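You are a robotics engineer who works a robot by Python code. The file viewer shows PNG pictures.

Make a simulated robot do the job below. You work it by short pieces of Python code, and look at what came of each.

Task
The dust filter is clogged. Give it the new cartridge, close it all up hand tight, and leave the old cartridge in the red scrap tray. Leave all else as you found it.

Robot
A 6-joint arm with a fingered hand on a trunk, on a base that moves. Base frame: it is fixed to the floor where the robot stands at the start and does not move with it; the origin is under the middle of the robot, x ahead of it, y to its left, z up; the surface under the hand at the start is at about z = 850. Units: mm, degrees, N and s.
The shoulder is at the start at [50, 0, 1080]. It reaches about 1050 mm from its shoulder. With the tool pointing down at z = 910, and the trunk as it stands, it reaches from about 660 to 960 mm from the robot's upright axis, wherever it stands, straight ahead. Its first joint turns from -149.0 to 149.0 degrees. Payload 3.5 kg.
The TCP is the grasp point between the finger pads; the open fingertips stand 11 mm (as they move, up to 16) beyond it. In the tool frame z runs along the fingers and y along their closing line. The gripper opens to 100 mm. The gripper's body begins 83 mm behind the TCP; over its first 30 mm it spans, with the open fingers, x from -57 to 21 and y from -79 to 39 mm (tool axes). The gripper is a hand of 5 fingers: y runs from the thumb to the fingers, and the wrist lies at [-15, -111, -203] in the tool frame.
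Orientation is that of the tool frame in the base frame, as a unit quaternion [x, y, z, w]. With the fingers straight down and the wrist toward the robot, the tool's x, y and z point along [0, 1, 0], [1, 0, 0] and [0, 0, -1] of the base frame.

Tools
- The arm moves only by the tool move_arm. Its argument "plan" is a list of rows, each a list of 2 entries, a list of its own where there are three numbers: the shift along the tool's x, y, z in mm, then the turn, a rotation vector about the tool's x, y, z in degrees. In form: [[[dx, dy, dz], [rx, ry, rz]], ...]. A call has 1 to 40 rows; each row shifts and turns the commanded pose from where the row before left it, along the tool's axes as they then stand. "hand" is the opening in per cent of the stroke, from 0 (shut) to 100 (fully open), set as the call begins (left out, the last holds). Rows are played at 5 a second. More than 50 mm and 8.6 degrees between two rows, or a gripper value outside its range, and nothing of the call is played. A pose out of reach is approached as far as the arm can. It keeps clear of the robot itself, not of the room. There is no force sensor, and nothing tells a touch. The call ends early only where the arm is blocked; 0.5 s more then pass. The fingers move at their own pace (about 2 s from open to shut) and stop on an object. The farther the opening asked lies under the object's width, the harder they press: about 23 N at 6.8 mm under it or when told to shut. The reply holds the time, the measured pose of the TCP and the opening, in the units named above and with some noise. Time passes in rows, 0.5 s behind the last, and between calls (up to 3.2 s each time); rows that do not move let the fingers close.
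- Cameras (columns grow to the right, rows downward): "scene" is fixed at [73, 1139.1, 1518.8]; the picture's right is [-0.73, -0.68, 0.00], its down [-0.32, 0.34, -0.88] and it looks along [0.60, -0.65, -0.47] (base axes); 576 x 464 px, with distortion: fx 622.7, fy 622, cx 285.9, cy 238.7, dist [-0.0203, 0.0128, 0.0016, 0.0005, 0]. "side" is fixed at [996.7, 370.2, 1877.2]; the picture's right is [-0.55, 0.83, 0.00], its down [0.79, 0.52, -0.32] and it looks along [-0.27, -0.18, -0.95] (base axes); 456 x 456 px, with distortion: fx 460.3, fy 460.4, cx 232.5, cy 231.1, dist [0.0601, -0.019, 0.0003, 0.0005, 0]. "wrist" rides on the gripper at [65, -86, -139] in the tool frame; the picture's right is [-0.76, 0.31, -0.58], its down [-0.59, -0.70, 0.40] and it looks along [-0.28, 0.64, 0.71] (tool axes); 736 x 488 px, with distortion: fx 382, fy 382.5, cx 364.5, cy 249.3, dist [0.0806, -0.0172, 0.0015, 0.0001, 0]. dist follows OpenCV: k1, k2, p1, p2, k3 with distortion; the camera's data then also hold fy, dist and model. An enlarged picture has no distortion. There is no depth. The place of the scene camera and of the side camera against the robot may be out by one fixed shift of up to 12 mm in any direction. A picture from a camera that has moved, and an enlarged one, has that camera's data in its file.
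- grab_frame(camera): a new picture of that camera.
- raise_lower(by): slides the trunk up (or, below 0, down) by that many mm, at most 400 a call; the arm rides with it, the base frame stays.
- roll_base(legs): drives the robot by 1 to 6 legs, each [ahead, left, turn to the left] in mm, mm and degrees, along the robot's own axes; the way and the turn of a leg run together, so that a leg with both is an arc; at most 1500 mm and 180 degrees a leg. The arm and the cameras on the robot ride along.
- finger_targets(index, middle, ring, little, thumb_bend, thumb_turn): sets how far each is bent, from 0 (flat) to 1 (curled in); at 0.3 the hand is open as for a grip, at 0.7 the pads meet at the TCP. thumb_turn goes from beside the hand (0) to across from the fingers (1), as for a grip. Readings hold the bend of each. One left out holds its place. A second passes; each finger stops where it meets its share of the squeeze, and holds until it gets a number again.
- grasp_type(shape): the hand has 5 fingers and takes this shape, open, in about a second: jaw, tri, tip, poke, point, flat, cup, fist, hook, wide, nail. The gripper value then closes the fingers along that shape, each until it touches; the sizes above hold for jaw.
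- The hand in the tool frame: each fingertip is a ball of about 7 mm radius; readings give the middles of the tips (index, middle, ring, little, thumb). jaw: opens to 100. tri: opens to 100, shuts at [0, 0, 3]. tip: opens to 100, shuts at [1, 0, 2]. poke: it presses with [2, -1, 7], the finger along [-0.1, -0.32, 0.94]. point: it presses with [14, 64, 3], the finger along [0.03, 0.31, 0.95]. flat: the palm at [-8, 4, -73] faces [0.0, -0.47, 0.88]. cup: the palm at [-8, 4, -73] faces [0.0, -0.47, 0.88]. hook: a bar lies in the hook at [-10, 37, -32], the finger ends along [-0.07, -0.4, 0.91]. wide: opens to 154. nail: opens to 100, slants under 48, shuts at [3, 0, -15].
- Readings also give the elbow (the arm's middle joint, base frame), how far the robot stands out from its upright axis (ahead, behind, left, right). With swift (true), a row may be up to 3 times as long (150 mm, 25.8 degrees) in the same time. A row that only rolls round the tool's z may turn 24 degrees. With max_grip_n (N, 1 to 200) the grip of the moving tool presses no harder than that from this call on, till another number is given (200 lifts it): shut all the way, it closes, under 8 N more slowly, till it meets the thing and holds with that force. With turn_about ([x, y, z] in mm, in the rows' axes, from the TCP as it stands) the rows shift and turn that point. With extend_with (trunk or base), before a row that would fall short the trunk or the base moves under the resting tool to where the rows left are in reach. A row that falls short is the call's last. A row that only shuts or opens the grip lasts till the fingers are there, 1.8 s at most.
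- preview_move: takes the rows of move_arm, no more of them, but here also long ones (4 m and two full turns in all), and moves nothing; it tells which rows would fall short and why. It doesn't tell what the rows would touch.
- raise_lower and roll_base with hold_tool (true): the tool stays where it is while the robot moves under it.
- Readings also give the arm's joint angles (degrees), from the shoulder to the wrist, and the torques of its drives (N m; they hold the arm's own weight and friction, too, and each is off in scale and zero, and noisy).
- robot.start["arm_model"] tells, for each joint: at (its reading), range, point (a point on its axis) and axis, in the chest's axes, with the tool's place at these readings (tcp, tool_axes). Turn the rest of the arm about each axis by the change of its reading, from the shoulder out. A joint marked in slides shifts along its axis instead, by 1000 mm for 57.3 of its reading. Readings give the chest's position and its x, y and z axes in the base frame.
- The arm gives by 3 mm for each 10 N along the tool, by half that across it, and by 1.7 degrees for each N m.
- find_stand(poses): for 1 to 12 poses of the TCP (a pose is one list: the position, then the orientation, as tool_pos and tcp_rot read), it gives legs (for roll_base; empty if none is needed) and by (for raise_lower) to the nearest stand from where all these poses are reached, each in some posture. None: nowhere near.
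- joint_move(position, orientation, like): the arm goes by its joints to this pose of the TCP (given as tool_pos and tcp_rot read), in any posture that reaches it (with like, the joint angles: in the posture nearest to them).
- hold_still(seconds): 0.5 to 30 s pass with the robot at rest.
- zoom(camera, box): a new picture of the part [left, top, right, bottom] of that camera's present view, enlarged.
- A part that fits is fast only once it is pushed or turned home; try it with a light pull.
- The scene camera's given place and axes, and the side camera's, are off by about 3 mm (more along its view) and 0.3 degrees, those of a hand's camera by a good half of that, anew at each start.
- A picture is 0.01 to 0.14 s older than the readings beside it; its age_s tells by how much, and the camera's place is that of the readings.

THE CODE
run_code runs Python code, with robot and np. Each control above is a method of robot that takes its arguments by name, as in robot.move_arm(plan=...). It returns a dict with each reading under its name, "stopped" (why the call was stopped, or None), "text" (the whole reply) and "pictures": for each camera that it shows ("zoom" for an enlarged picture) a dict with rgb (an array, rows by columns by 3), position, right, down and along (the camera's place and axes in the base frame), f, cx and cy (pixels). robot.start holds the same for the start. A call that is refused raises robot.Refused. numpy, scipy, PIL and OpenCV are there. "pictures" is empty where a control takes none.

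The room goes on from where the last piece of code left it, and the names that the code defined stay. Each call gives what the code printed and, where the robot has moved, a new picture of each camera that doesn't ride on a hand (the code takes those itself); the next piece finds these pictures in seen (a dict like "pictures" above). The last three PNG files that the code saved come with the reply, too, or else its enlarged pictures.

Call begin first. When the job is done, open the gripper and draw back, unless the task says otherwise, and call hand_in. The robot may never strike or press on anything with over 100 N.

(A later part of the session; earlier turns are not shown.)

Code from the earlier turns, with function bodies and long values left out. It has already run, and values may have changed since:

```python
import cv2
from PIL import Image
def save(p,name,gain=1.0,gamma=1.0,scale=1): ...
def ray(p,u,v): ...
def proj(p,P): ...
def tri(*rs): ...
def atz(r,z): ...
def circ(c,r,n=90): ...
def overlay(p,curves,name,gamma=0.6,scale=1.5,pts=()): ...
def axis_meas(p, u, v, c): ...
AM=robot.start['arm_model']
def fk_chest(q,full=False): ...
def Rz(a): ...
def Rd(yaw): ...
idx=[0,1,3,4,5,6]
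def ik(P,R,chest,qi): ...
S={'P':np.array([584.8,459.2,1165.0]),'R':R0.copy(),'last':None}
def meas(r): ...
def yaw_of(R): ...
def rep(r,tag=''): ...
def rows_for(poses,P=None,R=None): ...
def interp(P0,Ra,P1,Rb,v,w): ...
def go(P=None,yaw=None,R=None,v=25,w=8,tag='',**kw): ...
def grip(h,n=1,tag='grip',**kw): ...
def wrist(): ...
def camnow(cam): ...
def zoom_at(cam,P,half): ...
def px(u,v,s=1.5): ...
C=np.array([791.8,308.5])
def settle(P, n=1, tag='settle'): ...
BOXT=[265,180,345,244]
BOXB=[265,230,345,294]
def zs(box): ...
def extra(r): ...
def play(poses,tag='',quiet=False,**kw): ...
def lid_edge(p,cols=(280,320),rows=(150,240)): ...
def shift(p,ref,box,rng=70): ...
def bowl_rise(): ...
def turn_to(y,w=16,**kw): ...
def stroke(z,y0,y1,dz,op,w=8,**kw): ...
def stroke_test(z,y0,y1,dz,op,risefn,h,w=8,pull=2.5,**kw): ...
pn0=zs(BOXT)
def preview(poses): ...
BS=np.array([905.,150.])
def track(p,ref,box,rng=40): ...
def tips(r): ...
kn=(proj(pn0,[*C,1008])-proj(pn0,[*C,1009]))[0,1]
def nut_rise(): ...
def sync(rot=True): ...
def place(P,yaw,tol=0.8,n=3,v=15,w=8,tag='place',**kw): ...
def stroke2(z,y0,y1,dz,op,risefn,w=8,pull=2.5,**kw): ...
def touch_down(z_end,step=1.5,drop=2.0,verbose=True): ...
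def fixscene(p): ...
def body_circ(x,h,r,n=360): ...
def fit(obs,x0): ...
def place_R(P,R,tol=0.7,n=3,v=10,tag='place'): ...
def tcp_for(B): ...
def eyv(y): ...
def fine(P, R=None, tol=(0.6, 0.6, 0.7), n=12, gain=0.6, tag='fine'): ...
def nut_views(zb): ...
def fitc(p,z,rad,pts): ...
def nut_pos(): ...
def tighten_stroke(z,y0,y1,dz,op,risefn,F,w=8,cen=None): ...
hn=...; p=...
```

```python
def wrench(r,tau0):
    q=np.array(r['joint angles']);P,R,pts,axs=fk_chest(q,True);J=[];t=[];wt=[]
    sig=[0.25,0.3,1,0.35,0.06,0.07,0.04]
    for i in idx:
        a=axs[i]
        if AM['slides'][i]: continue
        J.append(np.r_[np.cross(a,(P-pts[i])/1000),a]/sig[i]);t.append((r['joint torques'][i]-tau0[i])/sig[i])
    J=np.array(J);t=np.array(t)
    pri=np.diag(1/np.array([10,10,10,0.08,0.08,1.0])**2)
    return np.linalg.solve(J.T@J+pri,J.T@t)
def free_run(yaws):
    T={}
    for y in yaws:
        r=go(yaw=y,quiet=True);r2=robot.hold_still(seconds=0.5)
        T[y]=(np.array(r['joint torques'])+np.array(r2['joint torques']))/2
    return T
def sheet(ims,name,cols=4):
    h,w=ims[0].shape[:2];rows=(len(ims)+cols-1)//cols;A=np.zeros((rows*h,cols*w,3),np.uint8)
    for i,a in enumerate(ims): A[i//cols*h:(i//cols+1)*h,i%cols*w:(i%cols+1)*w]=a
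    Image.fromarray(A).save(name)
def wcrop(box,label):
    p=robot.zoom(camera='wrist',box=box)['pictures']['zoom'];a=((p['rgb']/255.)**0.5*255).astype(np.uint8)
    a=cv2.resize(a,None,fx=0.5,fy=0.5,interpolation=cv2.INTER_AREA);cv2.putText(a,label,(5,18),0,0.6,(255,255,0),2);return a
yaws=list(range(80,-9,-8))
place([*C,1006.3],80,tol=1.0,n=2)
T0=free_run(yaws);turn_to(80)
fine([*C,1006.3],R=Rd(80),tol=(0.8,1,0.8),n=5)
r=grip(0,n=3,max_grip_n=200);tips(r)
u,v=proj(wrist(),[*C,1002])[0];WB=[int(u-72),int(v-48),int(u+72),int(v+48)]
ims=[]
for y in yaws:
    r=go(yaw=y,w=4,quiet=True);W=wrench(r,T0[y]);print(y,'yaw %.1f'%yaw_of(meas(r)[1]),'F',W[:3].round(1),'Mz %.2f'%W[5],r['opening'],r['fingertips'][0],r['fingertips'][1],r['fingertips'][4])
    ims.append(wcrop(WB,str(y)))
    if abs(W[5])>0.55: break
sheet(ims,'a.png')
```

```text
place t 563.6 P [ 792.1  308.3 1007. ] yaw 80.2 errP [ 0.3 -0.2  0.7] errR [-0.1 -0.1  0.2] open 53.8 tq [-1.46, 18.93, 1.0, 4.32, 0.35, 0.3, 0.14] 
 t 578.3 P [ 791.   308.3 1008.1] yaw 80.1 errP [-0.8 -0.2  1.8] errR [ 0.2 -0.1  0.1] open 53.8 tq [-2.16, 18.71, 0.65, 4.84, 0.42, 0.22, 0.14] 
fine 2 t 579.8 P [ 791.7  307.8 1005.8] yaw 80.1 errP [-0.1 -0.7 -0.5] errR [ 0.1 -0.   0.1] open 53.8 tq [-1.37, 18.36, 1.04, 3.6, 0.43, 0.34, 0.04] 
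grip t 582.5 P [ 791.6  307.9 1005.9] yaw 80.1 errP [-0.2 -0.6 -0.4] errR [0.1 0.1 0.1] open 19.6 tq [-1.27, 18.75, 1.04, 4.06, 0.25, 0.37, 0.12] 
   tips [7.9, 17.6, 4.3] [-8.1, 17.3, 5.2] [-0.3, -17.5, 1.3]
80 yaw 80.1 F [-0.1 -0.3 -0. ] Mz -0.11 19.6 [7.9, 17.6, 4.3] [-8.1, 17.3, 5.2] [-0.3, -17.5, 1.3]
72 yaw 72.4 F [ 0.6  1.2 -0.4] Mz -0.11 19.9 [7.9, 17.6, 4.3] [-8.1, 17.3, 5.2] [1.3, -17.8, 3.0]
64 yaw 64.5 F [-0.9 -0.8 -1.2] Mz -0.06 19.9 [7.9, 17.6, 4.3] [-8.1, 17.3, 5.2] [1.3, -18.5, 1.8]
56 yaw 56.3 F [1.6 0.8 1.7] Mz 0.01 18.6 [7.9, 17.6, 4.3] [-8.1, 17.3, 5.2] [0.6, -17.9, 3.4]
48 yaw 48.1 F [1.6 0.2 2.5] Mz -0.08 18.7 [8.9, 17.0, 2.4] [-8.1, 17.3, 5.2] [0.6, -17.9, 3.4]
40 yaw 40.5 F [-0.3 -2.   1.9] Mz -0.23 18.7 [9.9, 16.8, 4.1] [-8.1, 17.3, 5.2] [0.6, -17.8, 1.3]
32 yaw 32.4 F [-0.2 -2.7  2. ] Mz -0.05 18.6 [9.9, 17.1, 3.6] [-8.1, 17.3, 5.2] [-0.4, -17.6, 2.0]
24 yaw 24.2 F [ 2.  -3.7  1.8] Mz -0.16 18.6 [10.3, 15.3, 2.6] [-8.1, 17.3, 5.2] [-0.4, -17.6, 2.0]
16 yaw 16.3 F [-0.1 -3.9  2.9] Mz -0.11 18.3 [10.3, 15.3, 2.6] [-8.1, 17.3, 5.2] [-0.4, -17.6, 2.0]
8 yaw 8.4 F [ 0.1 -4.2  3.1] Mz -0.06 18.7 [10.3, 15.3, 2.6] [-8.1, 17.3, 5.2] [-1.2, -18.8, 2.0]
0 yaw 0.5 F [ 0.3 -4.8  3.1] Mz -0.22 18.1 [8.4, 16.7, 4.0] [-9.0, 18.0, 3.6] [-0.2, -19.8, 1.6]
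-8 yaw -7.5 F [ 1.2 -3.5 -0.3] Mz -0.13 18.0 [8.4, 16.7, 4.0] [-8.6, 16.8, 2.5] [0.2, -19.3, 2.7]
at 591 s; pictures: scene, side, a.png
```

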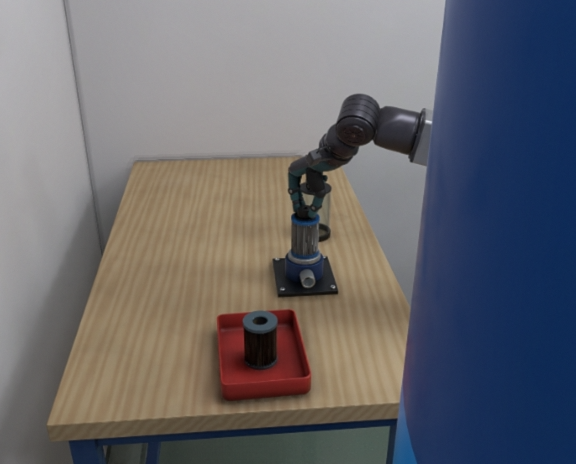

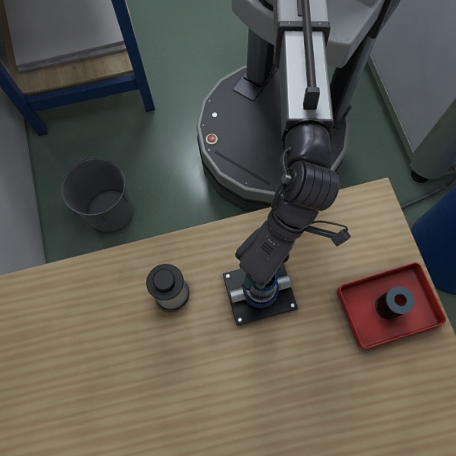

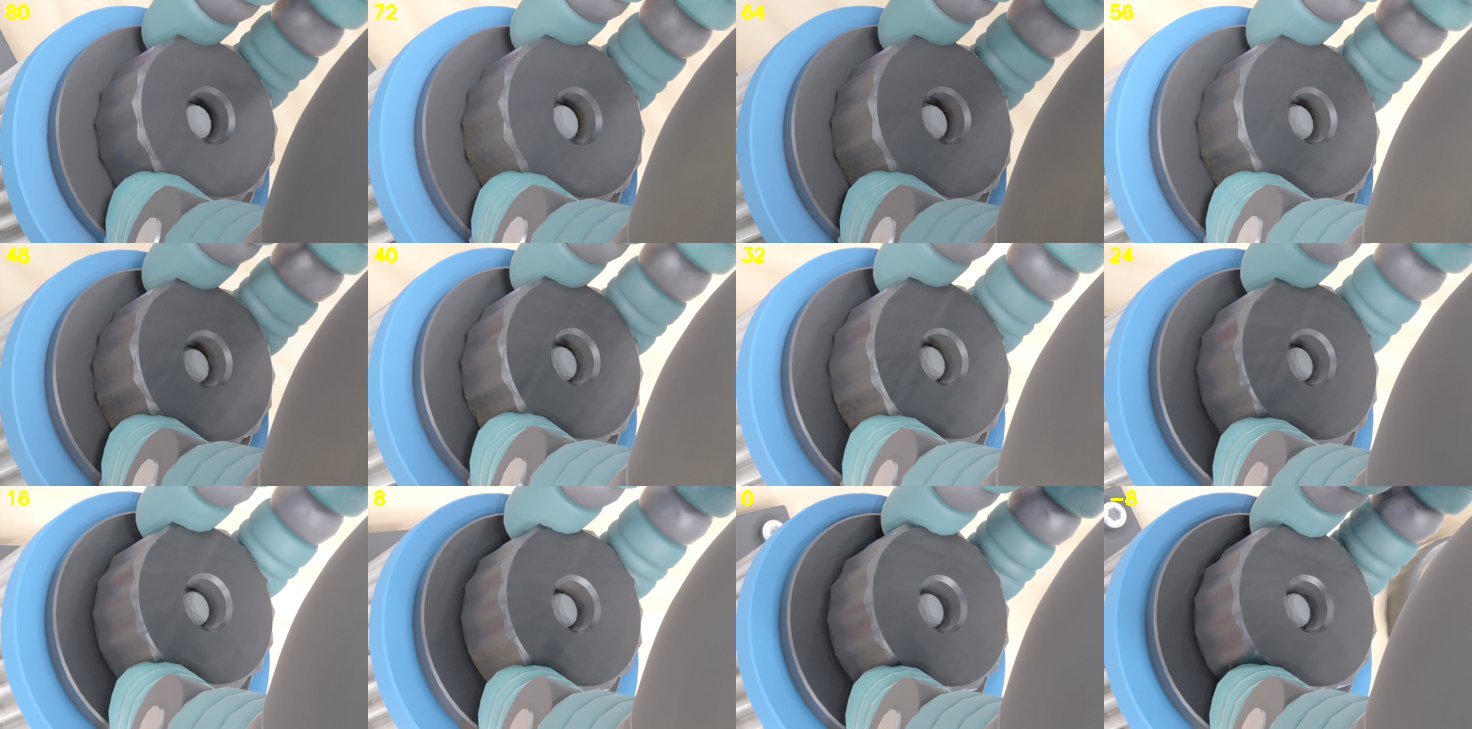

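```python
def rect(p,c,z,rad,n=300):
    g=np.linspace(-rad,rad,n);X,Y=np.meshgrid(g,-g);Pts=np.stack([c[0]+X.ravel(),c[1]+Y.ravel(),np.full(X.size,z)],1)
    q=proj(p,Pts).astype(np.float32);a=cv2.remap(p['rgb'],q[:,0].reshape(n,n),q[:,1].reshape(n,n),cv2.INTER_LINEAR)
    return a
def enh(a,label,gain=14):
    g=cv2.cvtColor(a,cv2.COLOR_RGB2GRAY).astype(np.float32);g=cv2.GaussianBlur(g,(0,0),1.5)
    d=np.clip(128+gain*(g-cv2.GaussianBlur(g,(0,0),14)),0,255).astype(np.uint8);o=cv2.cvtColor(d,cv2.COLOR_GRAY2RGB)
    cv2.putText(o,label,(5,18),0,0.6,(255,255,0),2);return o
def nut_top(label):
    p=robot.zoom(camera='wrist',box=WB)['pictures']['zoom'];return enh(rect(p,C,1008,18),label)
ims=[nut_top('-8')];sims=[]
def scrop(label):
    p=zs([290,196,322,222]);a=((p['rgb']/255.)**0.5*255).astype(np.uint8);a=cv2.resize(a,None,fx=0.6,fy=0.6,interpolation=cv2.INTER_AREA);cv2.putText(a,label,(5,18),0,0.6,(255,255,0),2);return a
for y in (-14,-20,-26,-32,-38,-44,-50):
    r=go(yaw=y,w=3);tips(r);ims.append(nut_top(str(y)))
sheet(ims,'a.png')
grip(54,n=2);turn_to(80);hn,p=nut_rise();save(p,'b.png',gamma=0.55,scale=1.5)
```

```text
t 592.2 P [ 791.8  309.1 1006. ] yaw -13.4 errP [ 0.   0.6 -0.3] errR [ 0.1 -0.2  0.6] open 17.9 tq [0.78, 17.9, 0.62, 2.01, -1.68, 0.0, 0.13] 
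   tips [7.8, 15.8, 3.7] [-8.6, 16.8, 2.5] [-0.5, -18.6, 2.8]
 t 592.9 P [ 791.9  309.5 1006. ] yaw -19.4 errP [ 0.1  1.  -0.3] errR [ 0.2 -0.5  0.6] open 17.9 tq [1.35, 18.72, 1.04, 2.79, -1.89, -0.25, 0.25] 
   tips [7.8, 15.8, 3.7] [-8.6, 16.8, 2.5] [-0.7, -19.4, 1.9]
 t 593.9 P [ 792.2  309.6 1006. ] yaw -25.5 errP [ 0.4  1.1 -0.3] errR [ 0.3 -0.2  0.5] open 17.8 tq [1.6, 18.45, 0.77, 2.89, -1.91, -0.19, 0.26] 
   tips [7.8, 15.8, 3.7] [-8.6, 16.8, 2.5] [-1.3, -18.1, 2.9]
 t 594.8 P [ 792.8  308.6 1006.2] yaw -31.2 errP [ 1.   0.1 -0.1] errR [ 0.  -0.5  0.8] open 17.8 tq [1.4, 19.5, 0.78, 0.62, -1.89, -0.53, 0.23] 
   tips [7.8, 15.8, 3.7] [-8.6, 16.8, 2.5] [0.0, -19.5, 2.7]
 t 595.6 P [ 792.4  308.2 1006.3] yaw -37.3 errP [ 0.6 -0.3  0. ] errR [-0.1 -0.4  0.7] open 17.0 tq [1.47, 18.34, 1.27, 1.12, -1.93, -0.75, 0.26] 
   tips [9.2, 16.0, 3.9] [-9.0, 16.1, 4.1] [0.0, -19.5, 2.7]
 t 596.2 P [ 792.8  308.3 1006.3] yaw -43.0 errP [ 1.  -0.2  0. ] errR [-0.1 -0.2  1. ] open 16.8 tq [1.61, 19.02, 0.69, 1.23, -2.03, -0.33, 0.38] 
   tips [9.1, 15.3, 3.9] [-9.0, 16.1, 4.1] [0.0, -19.5, 2.7]
 t 597.0 P [ 792.9  308.4 1006.3] yaw -49.4 errP [ 1.1 -0.1  0. ] errR [ 0.1 -0.1  0.6] open 16.8 tq [2.41, 18.8, 0.7, -1.0, -1.95, -1.18, 0.31] 
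   tips [9.1, 15.3, 3.9] [-9.0, 16.1, 4.1] [0.0, -19.5, 2.7]
grip t 598.9 P [ 791.7  307.9 1006.3] yaw -49.8 errP [-0.1 -0.6  0. ] errR [-0.1 -0.1  0.2] open 54.1 tq [-1.62, 19.53, 0.49, 3.69, -1.06, 0.1, 0.07] 
 t 601.1 P [ 790.3  306.9 1005.7] yaw 80.2 errP [-1.5 -1.6 -0.6] errR [ 0.1 -0.2  0.2] open 54.4 tq [-1.11, 18.53, 0.82, 3.86, 0.49, 0.24, 0.14] 
nut rise -0.06 (dx -0.0 score 0.95)
at 601 s; pictures: scene, side, a.png, b.png
```

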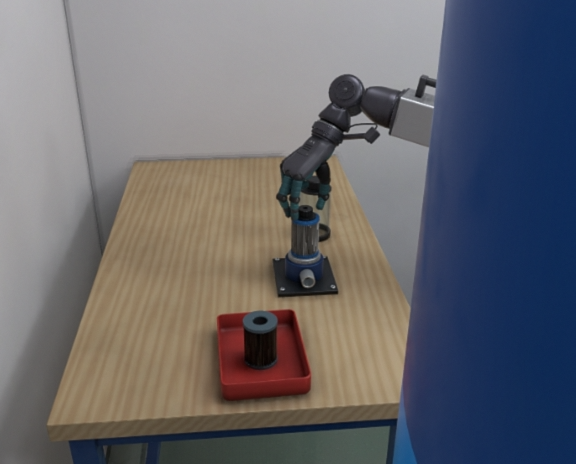

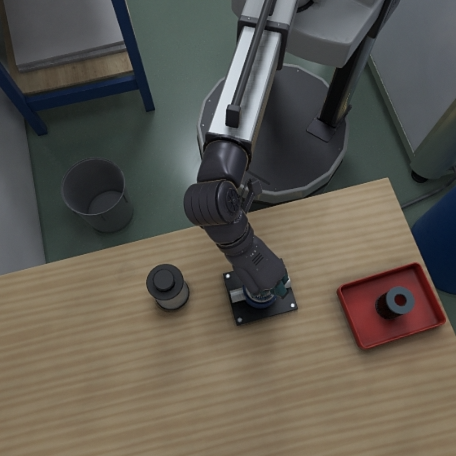

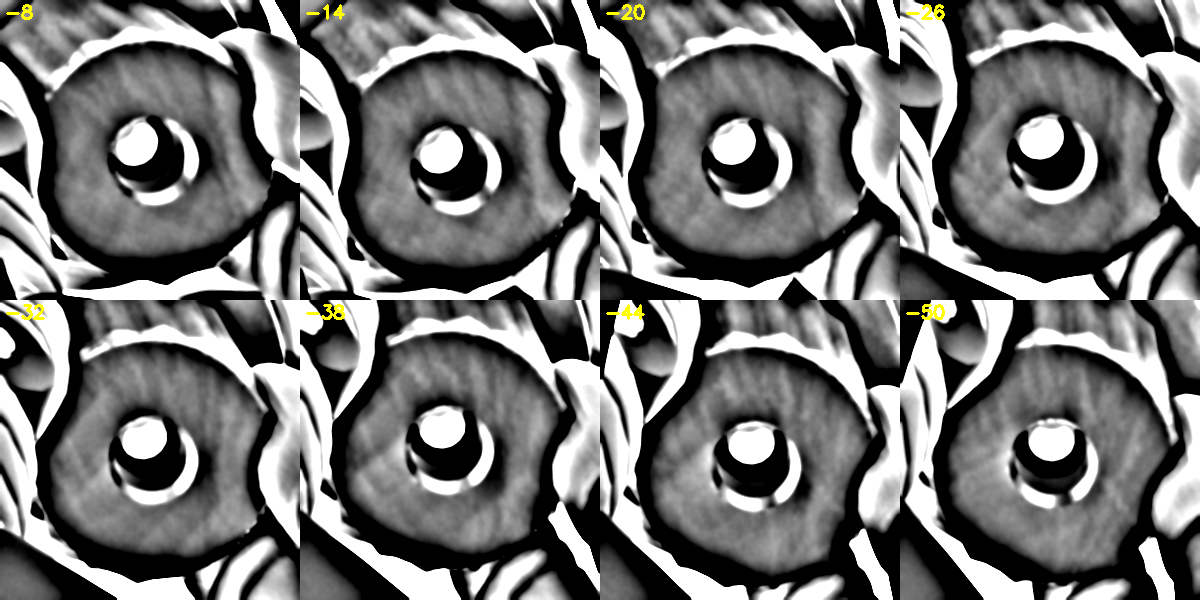

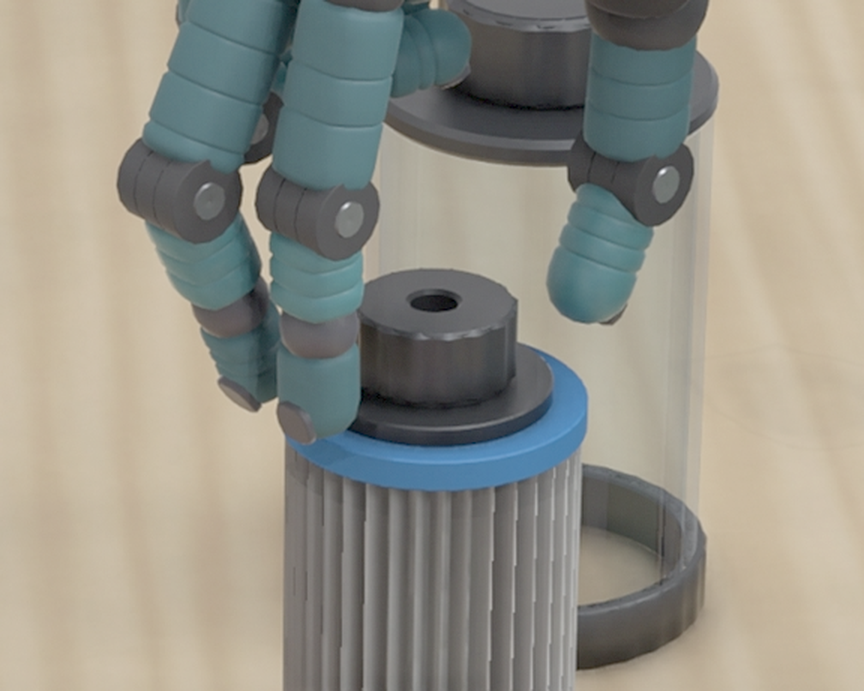

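```python
ZB=[290,198,320,222]
turn_to(50,quiet=True)
pA=zs(ZB)
fine([*C,1006.0],R=Rd(50),tol=(0.8,1,0.8),n=5)
r=grip(0,n=3,max_grip_n=200);tips(r)
for y in (42,34,26,18,10):
    r=go(yaw=y,w=4,quiet=True);yy=min(T0,key=lambda a:abs(a-y));W=wrench(r,T0[yy]);print(y,'yaw %.1f'%yaw_of(meas(r)[1]),'F',W[:3].round(1),'Mz %.2f'%W[5],r['opening'])
grip(54,n=2);turn_to(50)
pB=zs(ZB);hn,p=nut_rise()
g=lambda p:((p['rgb']/255.)**0.5*255).astype(np.uint8)
sheet([g(pA),g(pB)],'a.png',cols=2)
```

```text
fine 3 t 604.0 P [ 792.9  308.6 1006.3] yaw 50.1 errP [1.1 0.1 0.3] errR [-0.1  0.1  0.1] open 54.4 tq [-1.72, 18.34, 0.55, 4.14, 0.08, 0.56, 0.06] 
grip t 606.7 P [ 793.3  308.3 1006.1] yaw 50.1 errP [ 1.5 -0.2  0.1] errR [-0.1  0.   0.1] open 14.9 tq [-2.9, 18.28, 0.93, 3.13, 0.33, 0.33, 0.09] 
   tips [9.9, 14.7, 3.5] [-8.1, 15.3, 3.6] [1.9, -19.5, 3.0]
42 yaw 42.4 F [ 0.6 -0.  -0.9] Mz -0.15 13.6
34 yaw 34.5 F [-0.4 -3.   0. ] Mz -0.14 13.6
26 yaw 26.7 F [-2.7  1.1  1.1] Mz -0.29 14.8
18 yaw 18.8 F [-1.9  5.   0.5] Mz -0.26 13.4
10 yaw 10.3 F [-2.3 17.9  1.6] Mz 0.23 13.0
grip t 613.0 P [ 792.6  309.8 1007.5] yaw 10.2 errP [0.8 1.3 1.5] errR [ 0.  -0.2  0.2] open 54.3 tq [-1.75, 17.9, 0.83, 4.18, -0.55, 0.7, 0.14] 
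 t 614.0 P [ 790.7  307.9 1006.5] yaw 50.4 errP [-1.1 -0.6  0.5] errR [-0.1  0.   0.4] open 53.9 tq [-1.44, 17.56, 0.72, 4.15, 0.17, 0.72, 0.14] 
nut rise -0.01 (dx -0.1 score 0.92)
at 614 s; pictures: scene, side, a.png
```

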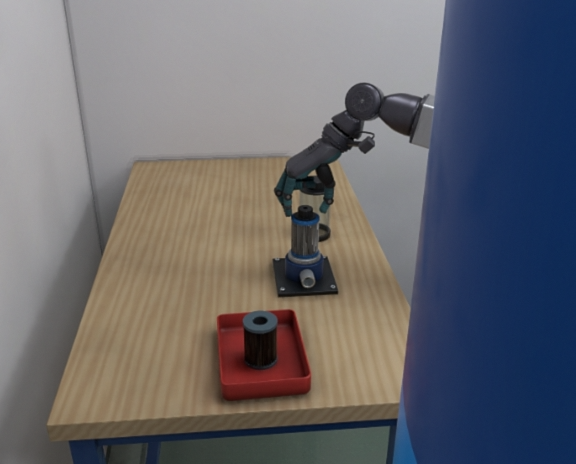

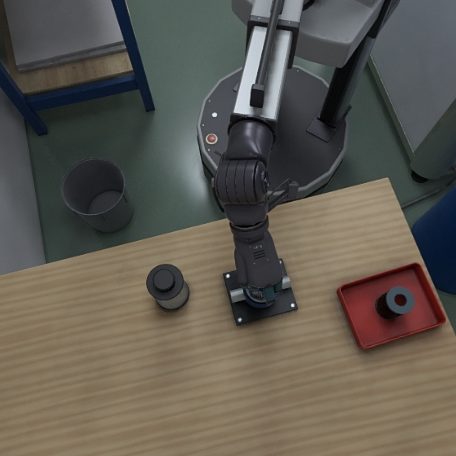

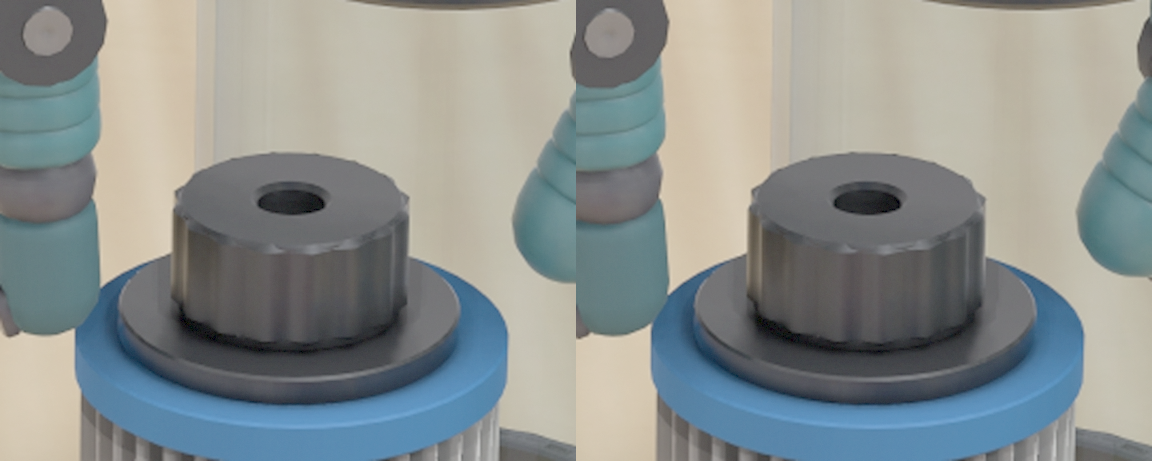

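```python
go(S['P']+[0,0,45],v=10,hand=70)
BP=BS+np.array([-1.5,-1.5])
go([*BP,1055],yaw=13,v=25)
for i in range(3):
    p=zs(BOXT)
    print([np.round(track(p,pn0,b,rng=6)/[3.7,-kn,1],3) for b in ((270,188,312,212),(245,215,335,235),(240,250,340,280))])
    robot.hold_still(seconds=0.5)
sheet([g(pn0)[160:340,180:400],g(p)[160:340,180:400]],'a.png',cols=2)
im=Image.open('a.png');im.resize((im.width*3,im.height*3),Image.LANCZOS).save('a.png')
pw=zoom_at('wrist',[*BP,960],65);overlay(pw,[circ([*BP,991],19.5),circ([*BP,969.5],37),circ([*BP,849.3],38.5)],'b.png')
```

```text
t 615.4 P [ 791.9  307.9 1052.2] yaw 50.2 errP [ 0.1 -0.6  1.2] errR [-0.1  0.1  0.2] open 70.9 tq [-2.03, 17.76, 0.81, 6.0, 0.03, 0.68, 0.1] 
 t 617.5 P [ 903.2  145.6 1055.9] yaw 13.2 errP [-0.3 -2.9  0.9] errR [-0.2 -0.   0.2] open 70.9 tq [-2.24, 19.18, 0.78, 5.2, -0.33, 0.8, 0.14] 
[array([ 0.05, -0.17,  0.94]), array([-0.87, -0.28,  0.92]), array([-0.21,  0.04,  0.89])]
[array([ 0.04, -0.17,  0.93]), array([-0.87, -0.29,  0.92]), array([-0.2 ,  0.05,  0.89])]
[array([ 0.05, -0.17,  0.94]), array([-0.87, -0.29,  0.92]), array([-0.17,  0.05,  0.89])]
at 619 s; pictures: scene, side, a.png, b.png
```

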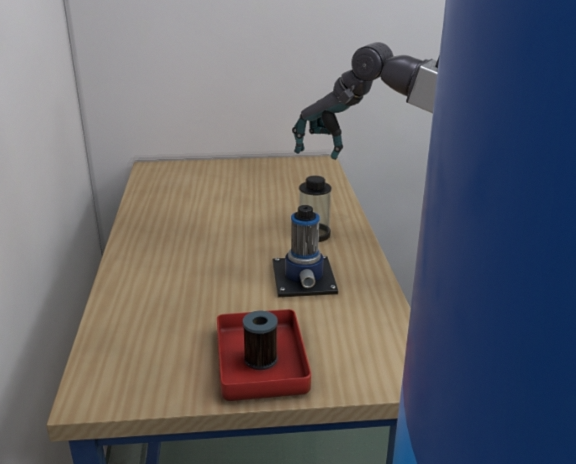

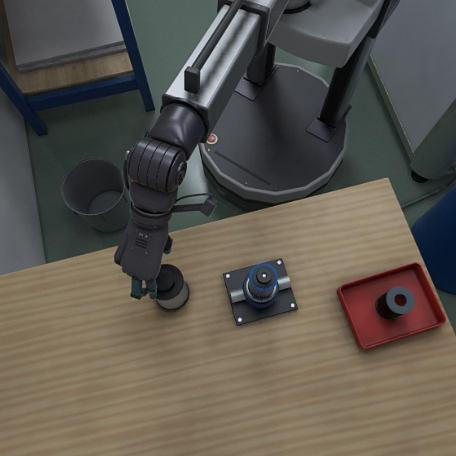

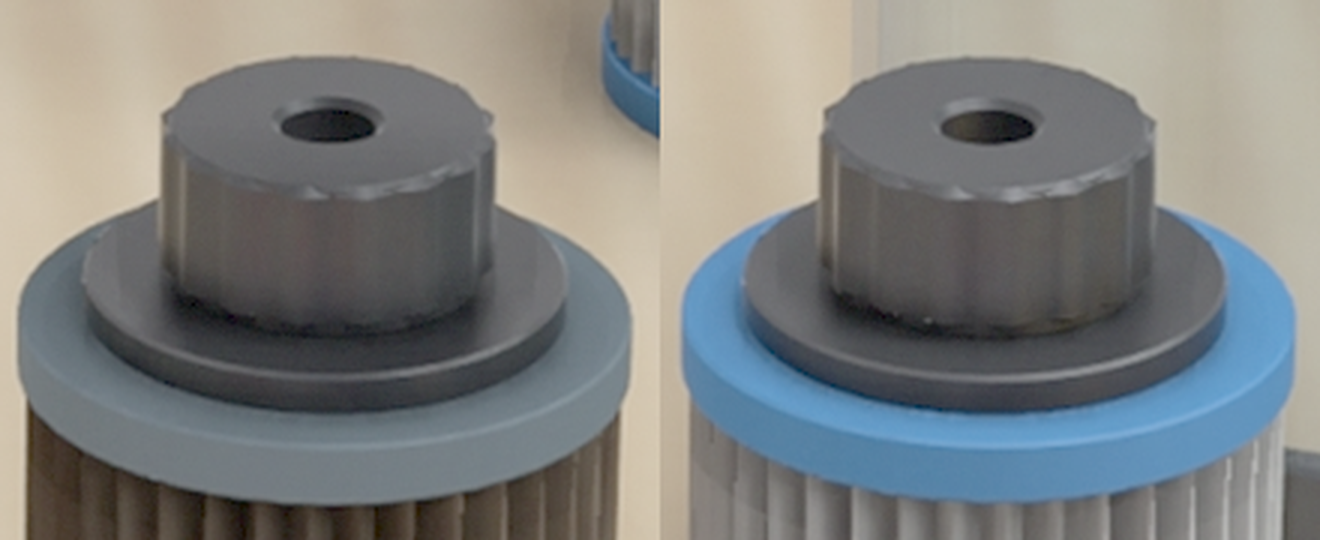

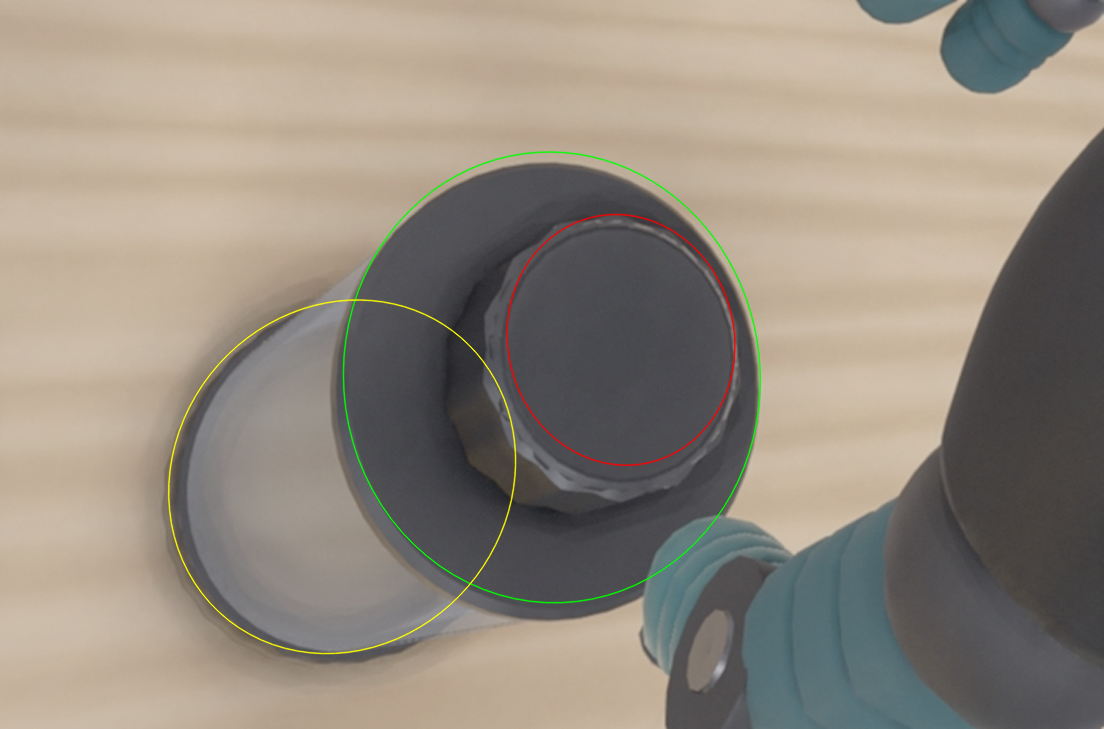

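```python
BP=atz(ray(pw,*px(617,352)),991)[:2];print(BP)
G=BP+1.0*eyv(13)
place([*G,1005],13,tol=1.0,n=2)
go([*G,986],v=6);r=fine([*G,985.5],R=Rd(13),tol=(0.7,1,1),n=8)
r=grip(52,n=3,max_grip_n=6);tips(r)
pw=zoom_at('wrist',[*BP,975],55);overlay(pw,[circ([*BP,991],19.5),circ([*BP,969.5],37),circ([*BP,849.3],38.5)],'a.png')
r=grip(42,n=3,max_grip_n=6);tips(r)
r=grip(25,n=4,max_grip_n=8);tips(r)
r=grip(0,n=3,max_grip_n=16);tips(r)
pw=zoom_at('wrist',[*BP,975],55);overlay(pw,[circ([*BP,991],19.5),circ([*BP,969.5],37),circ([*BP,849.3],38.5)],'b.png')
```

```text
[900.42 147.87]
place t 620.6 P [ 901.8  148.3 1005.4] yaw 12.8 errP [0.4  0.21 0.4 ] errR [ 0.1  0.2 -0.2] open 70.9 tq [-1.48, 18.48, 0.89, 4.08, -0.16, 0.66, 0.11] 
 t 621.8 P [902.3 145.9 985. ] yaw 12.8 errP [ 0.9  -2.19 -1.  ] errR [ 0.2  0.3 -0.2] open 70.9 tq [-2.08, 18.91, 0.73, 3.2, -0.28, 0.74, 0.14] 
fine 3 t 623.8 P [901.5 147.9 985.5] yaw 12.8 errP [ 0.1  -0.19  0.  ] errR [ 0.1  0.2 -0.2] open 70.9 tq [-1.81, 18.93, 0.62, 3.48, -0.29, 0.79, 0.12] 
grip t 625.7 P [901.6 147.9 985.5] yaw 12.8 errP [ 0.2  -0.19  0.  ] errR [ 0.1  0.2 -0.2] open 54.2 tq [-2.06, 18.87, 1.0, 3.64, -0.32, 0.72, 0.14] 
   tips [9.9, 33.8, 4.7] [-9.0, 32.8, 3.8] [-0.4, -34.1, 2.8]
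grip t 627.3 P [901.6 147.9 985.5] yaw 12.8 errP [ 0.2  -0.19  0.  ] errR [ 0.1  0.2 -0.2] open 41.5 tq [-1.66, 18.59, 0.74, 3.24, -0.28, 0.76, 0.06] 
   tips [9.5, 28.5, 3.5] [-8.8, 27.8, 4.0] [0.8, -29.3, 3.5]
grip t 629.2 P [901.8 148.  985.4] yaw 12.8 errP [ 0.4  -0.09 -0.1 ] errR [ 0.1  0.2 -0.2] open 34.6 tq [-1.53, 18.82, 1.06, 2.49, -0.32, 0.69, 0.1] 
   tips [9.1, 22.7, 4.0] [-7.7, 23.9, 3.1] [-0.4, -26.2, 3.2]
grip t 630.0 P [901.7 148.  985.3] yaw 12.8 errP [ 0.3  -0.09 -0.2 ] errR [ 0.1  0.2 -0.2] open 33.2 tq [-1.76, 19.32, 0.72, 3.17, -0.3, 0.72, 0.12] 
   tips [9.1, 22.7, 4.0] [-8.3, 24.0, 3.3] [-0.4, -26.2, 3.2]
at 630 s; pictures: scene, side, a.png, b.png
```

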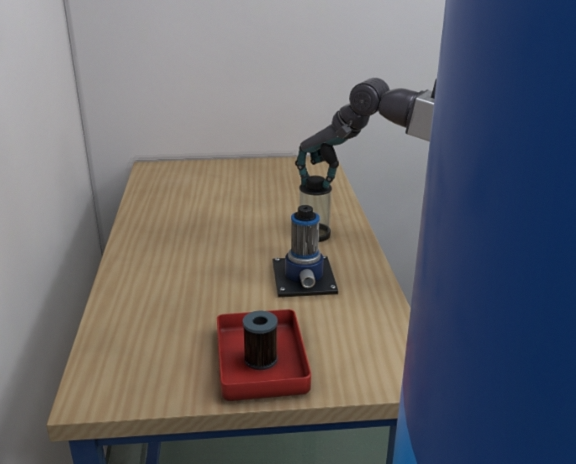

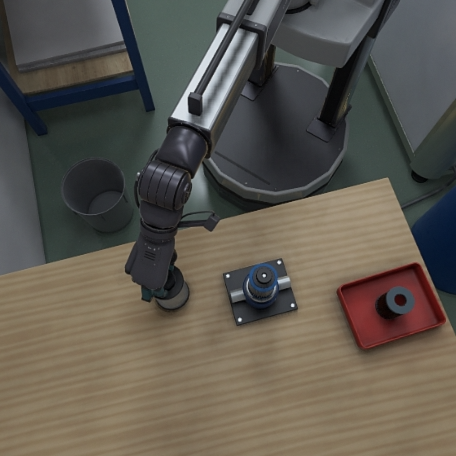

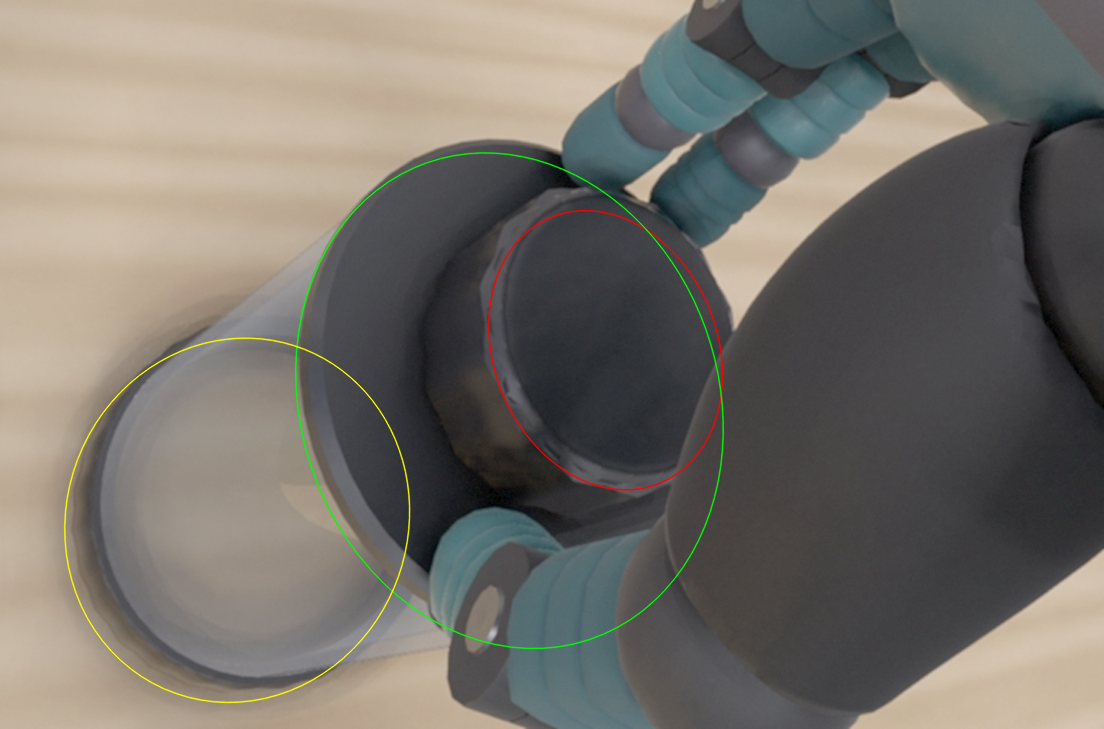

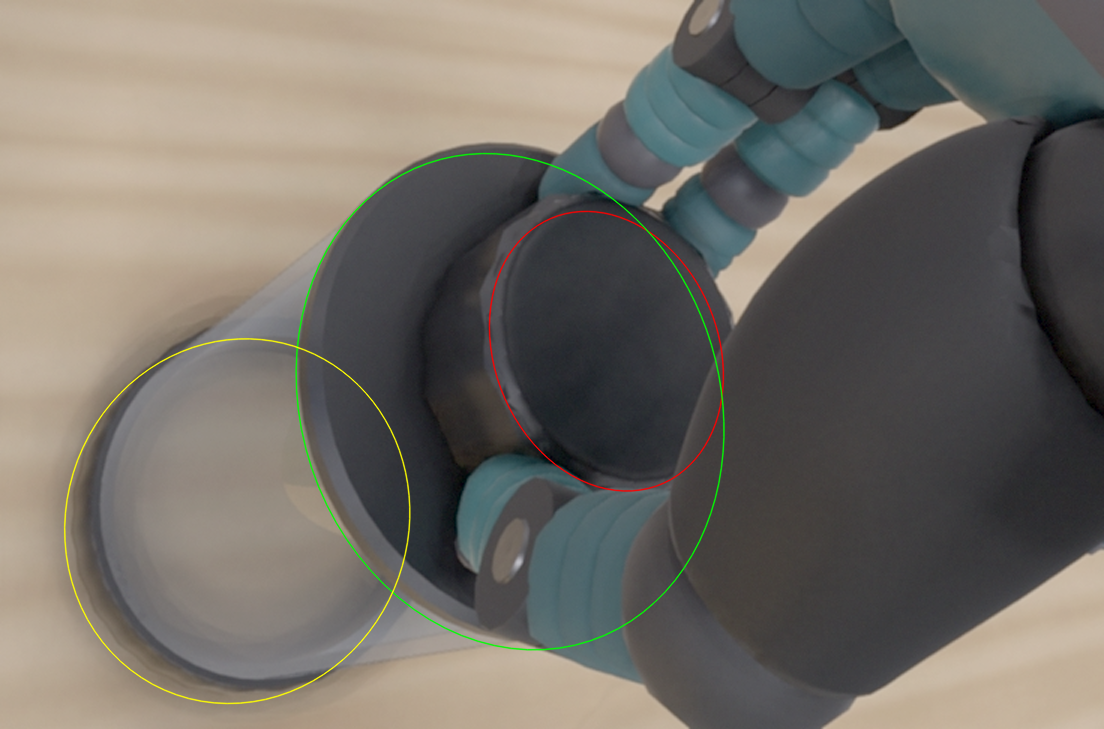

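```python
r=go(S['P']+[0,0,15],v=5);tips(r)
go(S['P']+[0,0,170],v=20)
go([*C,1170],yaw=10,v=15)
go([*C,1160],yaw=-10,v=10);r=fine([*C,1160],R=Rd(-10),tol=(0.8,0.8,1.5),n=5);tips(r)
BOXH=[250,125,360,225]
def bowl_view(r,name):
    p=fixscene(zs(BOXH));zb=meas(r)[0][2]-136
    overlay(p,[circ([*C,zb],38.5),circ([*C,zb+13.3],38.5),circ([*C,zb+119.5],37)],name);return p
pv1=bowl_view(r,'a.png');m1=meas(r)
go(yaw=80,w=6);r=fine([*C,1160],R=Rd(80),tol=(0.8,0.8,1.5),n=5);tips(r)
pv2=bowl_view(r,'b.png');m2=meas(r)
```

```text
t 630.9 P [901.2 149.7 999.7] yaw 12.8 errP [-0.2   1.61 -0.8 ] errR [ 0.2  0.3 -0.2] open 33.1 tq [-1.6, 20.23, 0.84, 3.84, -0.26, 0.89, 0.13] 
   tips [9.1, 22.7, 4.0] [-8.3, 24.0, 3.3] [-0.4, -26.2, 3.2]
 t 633.1 P [ 902.3  147.8 1172.3] yaw 12.8 errP [ 0.9  -0.29  1.8 ] errR [ 0.2  0.3 -0.2] open 33.0 tq [-1.95, 19.59, 0.74, 10.56, -0.27, 1.0, 0.13] 
 t 636.2 P [ 792.4  309.8 1170.3] yaw 10.0 errP [0.6 1.3 0.3] errR [ 0.1  0.1 -0. ] open 32.8 tq [-1.97, 18.78, 0.75, 10.97, -0.49, 0.87, 0.12] 
 t 637.1 P [ 792.4  309.1 1160.3] yaw -10.2 errP [0.6 0.6 0.3] errR [ 0.3 -0.  -0.2] open 32.8 tq [-2.25, 18.93, 0.71, 10.26, -0.95, 0.67, 0.05] 
fine 4 t 640.1 P [ 791.9  307.4 1159.3] yaw -10.0 errP [ 0.1 -1.1 -0.7] errR [ 0.2 -0.   0. ] open 31.2 tq [-1.81, 19.37, 0.97, 10.36, -0.84, 0.72, 0.08] 
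   tips [8.1, 22.8, 4.0] [-8.6, 23.9, 4.5] [0.1, -26.1, 3.3]
 t 643.5 P [ 791.7  309.2 1161.6] yaw 79.9 errP [-0.1  0.7  1.6] errR [ 0.2 -0.4 -0.1] open 31.1 tq [-1.46, 19.99, 1.12, 9.51, 0.56, 0.41, 0.2] 
fine 0 t 644.0 P [ 791.5  309.2 1161.5] yaw 79.9 errP [-0.3  0.7  1.5] errR [ 0.2 -0.2 -0.1] open 31.1 tq [-1.88, 20.01, 1.1, 9.9, 0.46, 0.55, 0.12] 
   tips [9.4, 23.0, 4.0] [-8.6, 23.9, 4.5] [0.1, -26.1, 3.3]
at 644 s; pictures: scene, side, a.png, b.png
```

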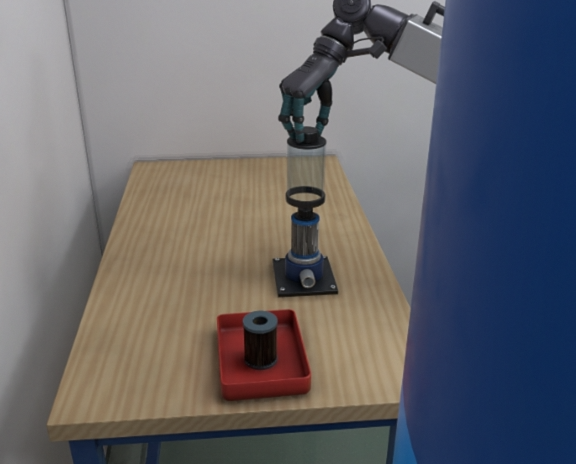

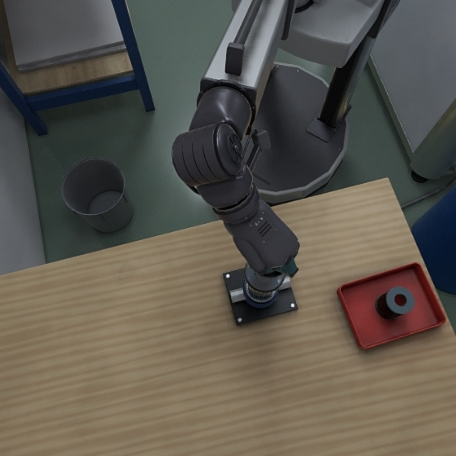

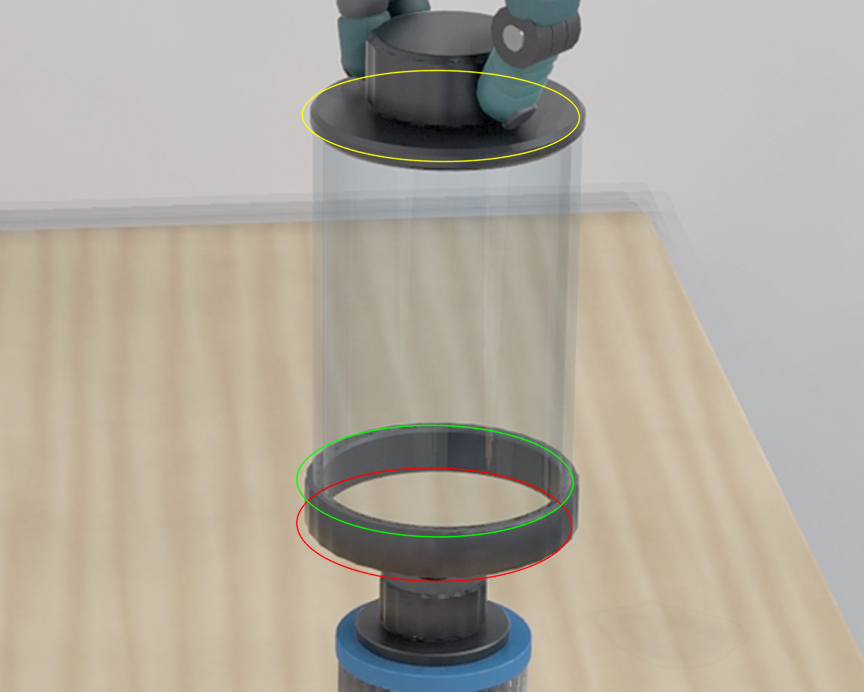

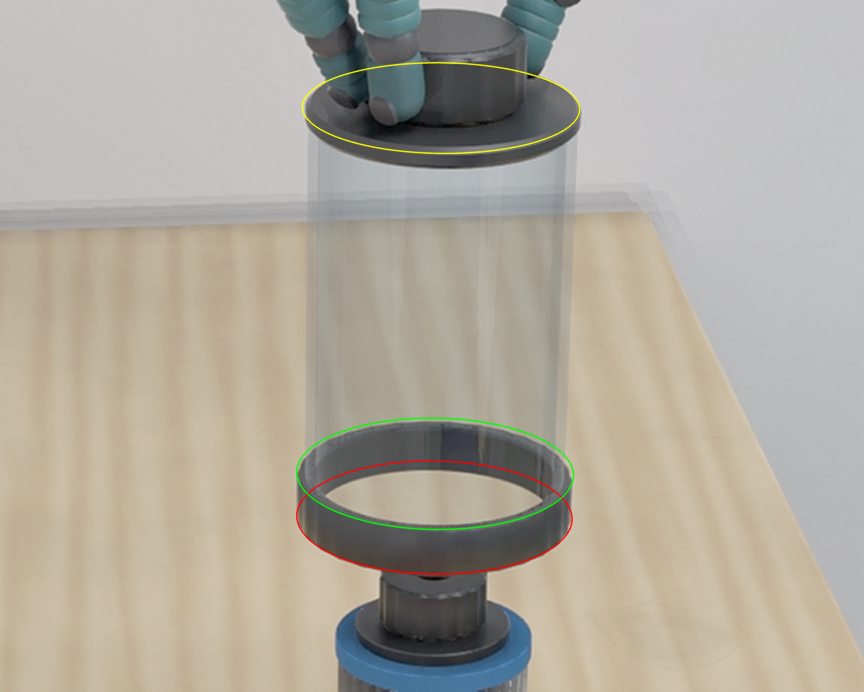

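```python
CB=np.array([791.3,309.7])
go([*CB,1135],v=6);go([*CB,1115],v=4);go([*CB,1056],v=7)
r=fine([*CB,1050],R=Rd(80),tol=(0.7,0.7,1.5),n=8);tips(r)
zb=meas(r)[0][2]-136
ps=fixscene(zs(BOXB));overlay(ps,[circ([*C,zb],38.5),circ([*C,zb+13.3],38.5)],'a.png')
pw=zoom_at('wrist',[*C,930],60);overlay(pw,[circ([*C,zb],38.5),circ([*C,899],38.7)],'b.png')
```

```text
t 645.4 P [ 791.4  309.4 1134.4] yaw 79.9 errP [ 0.1 -0.3 -0.6] errR [ 0.2 -0.2 -0.1] open 31.1 tq [-2.19, 20.75, 0.96, 8.58, 0.48, 0.48, 0.16] 
 t 646.9 P [ 790.   310.4 1115.4] yaw 79.9 errP [-1.3  0.7  0.4] errR [ 0.2 -0.2 -0.1] open 31.1 tq [-1.73, 20.12, 0.86, 8.12, 0.5, 0.46, 0.13] 
 t 649.2 P [ 790.4  310.1 1055.8] yaw 79.9 errP [-0.9  0.4 -0.2] errR [ 0.2 -0.4 -0.1] open 30.3 tq [-1.42, 20.33, 1.15, 6.42, 0.51, 0.56, 0.1] 
fine 7 t 653.7 P [ 791.7  310.1 1049.6] yaw 79.9 errP [ 0.4  0.4 -0.4] errR [ 0.1 -0.2 -0.1] open 31.6 tq [-2.34, 19.77, 1.13, 6.28, 0.52, 0.5, 0.1] 
   tips [9.4, 23.0, 4.0] [-9.0, 24.1, 4.2] [-0.5, -25.9, 2.3]
at 654 s; pictures: scene, side, a.png, b.png
```

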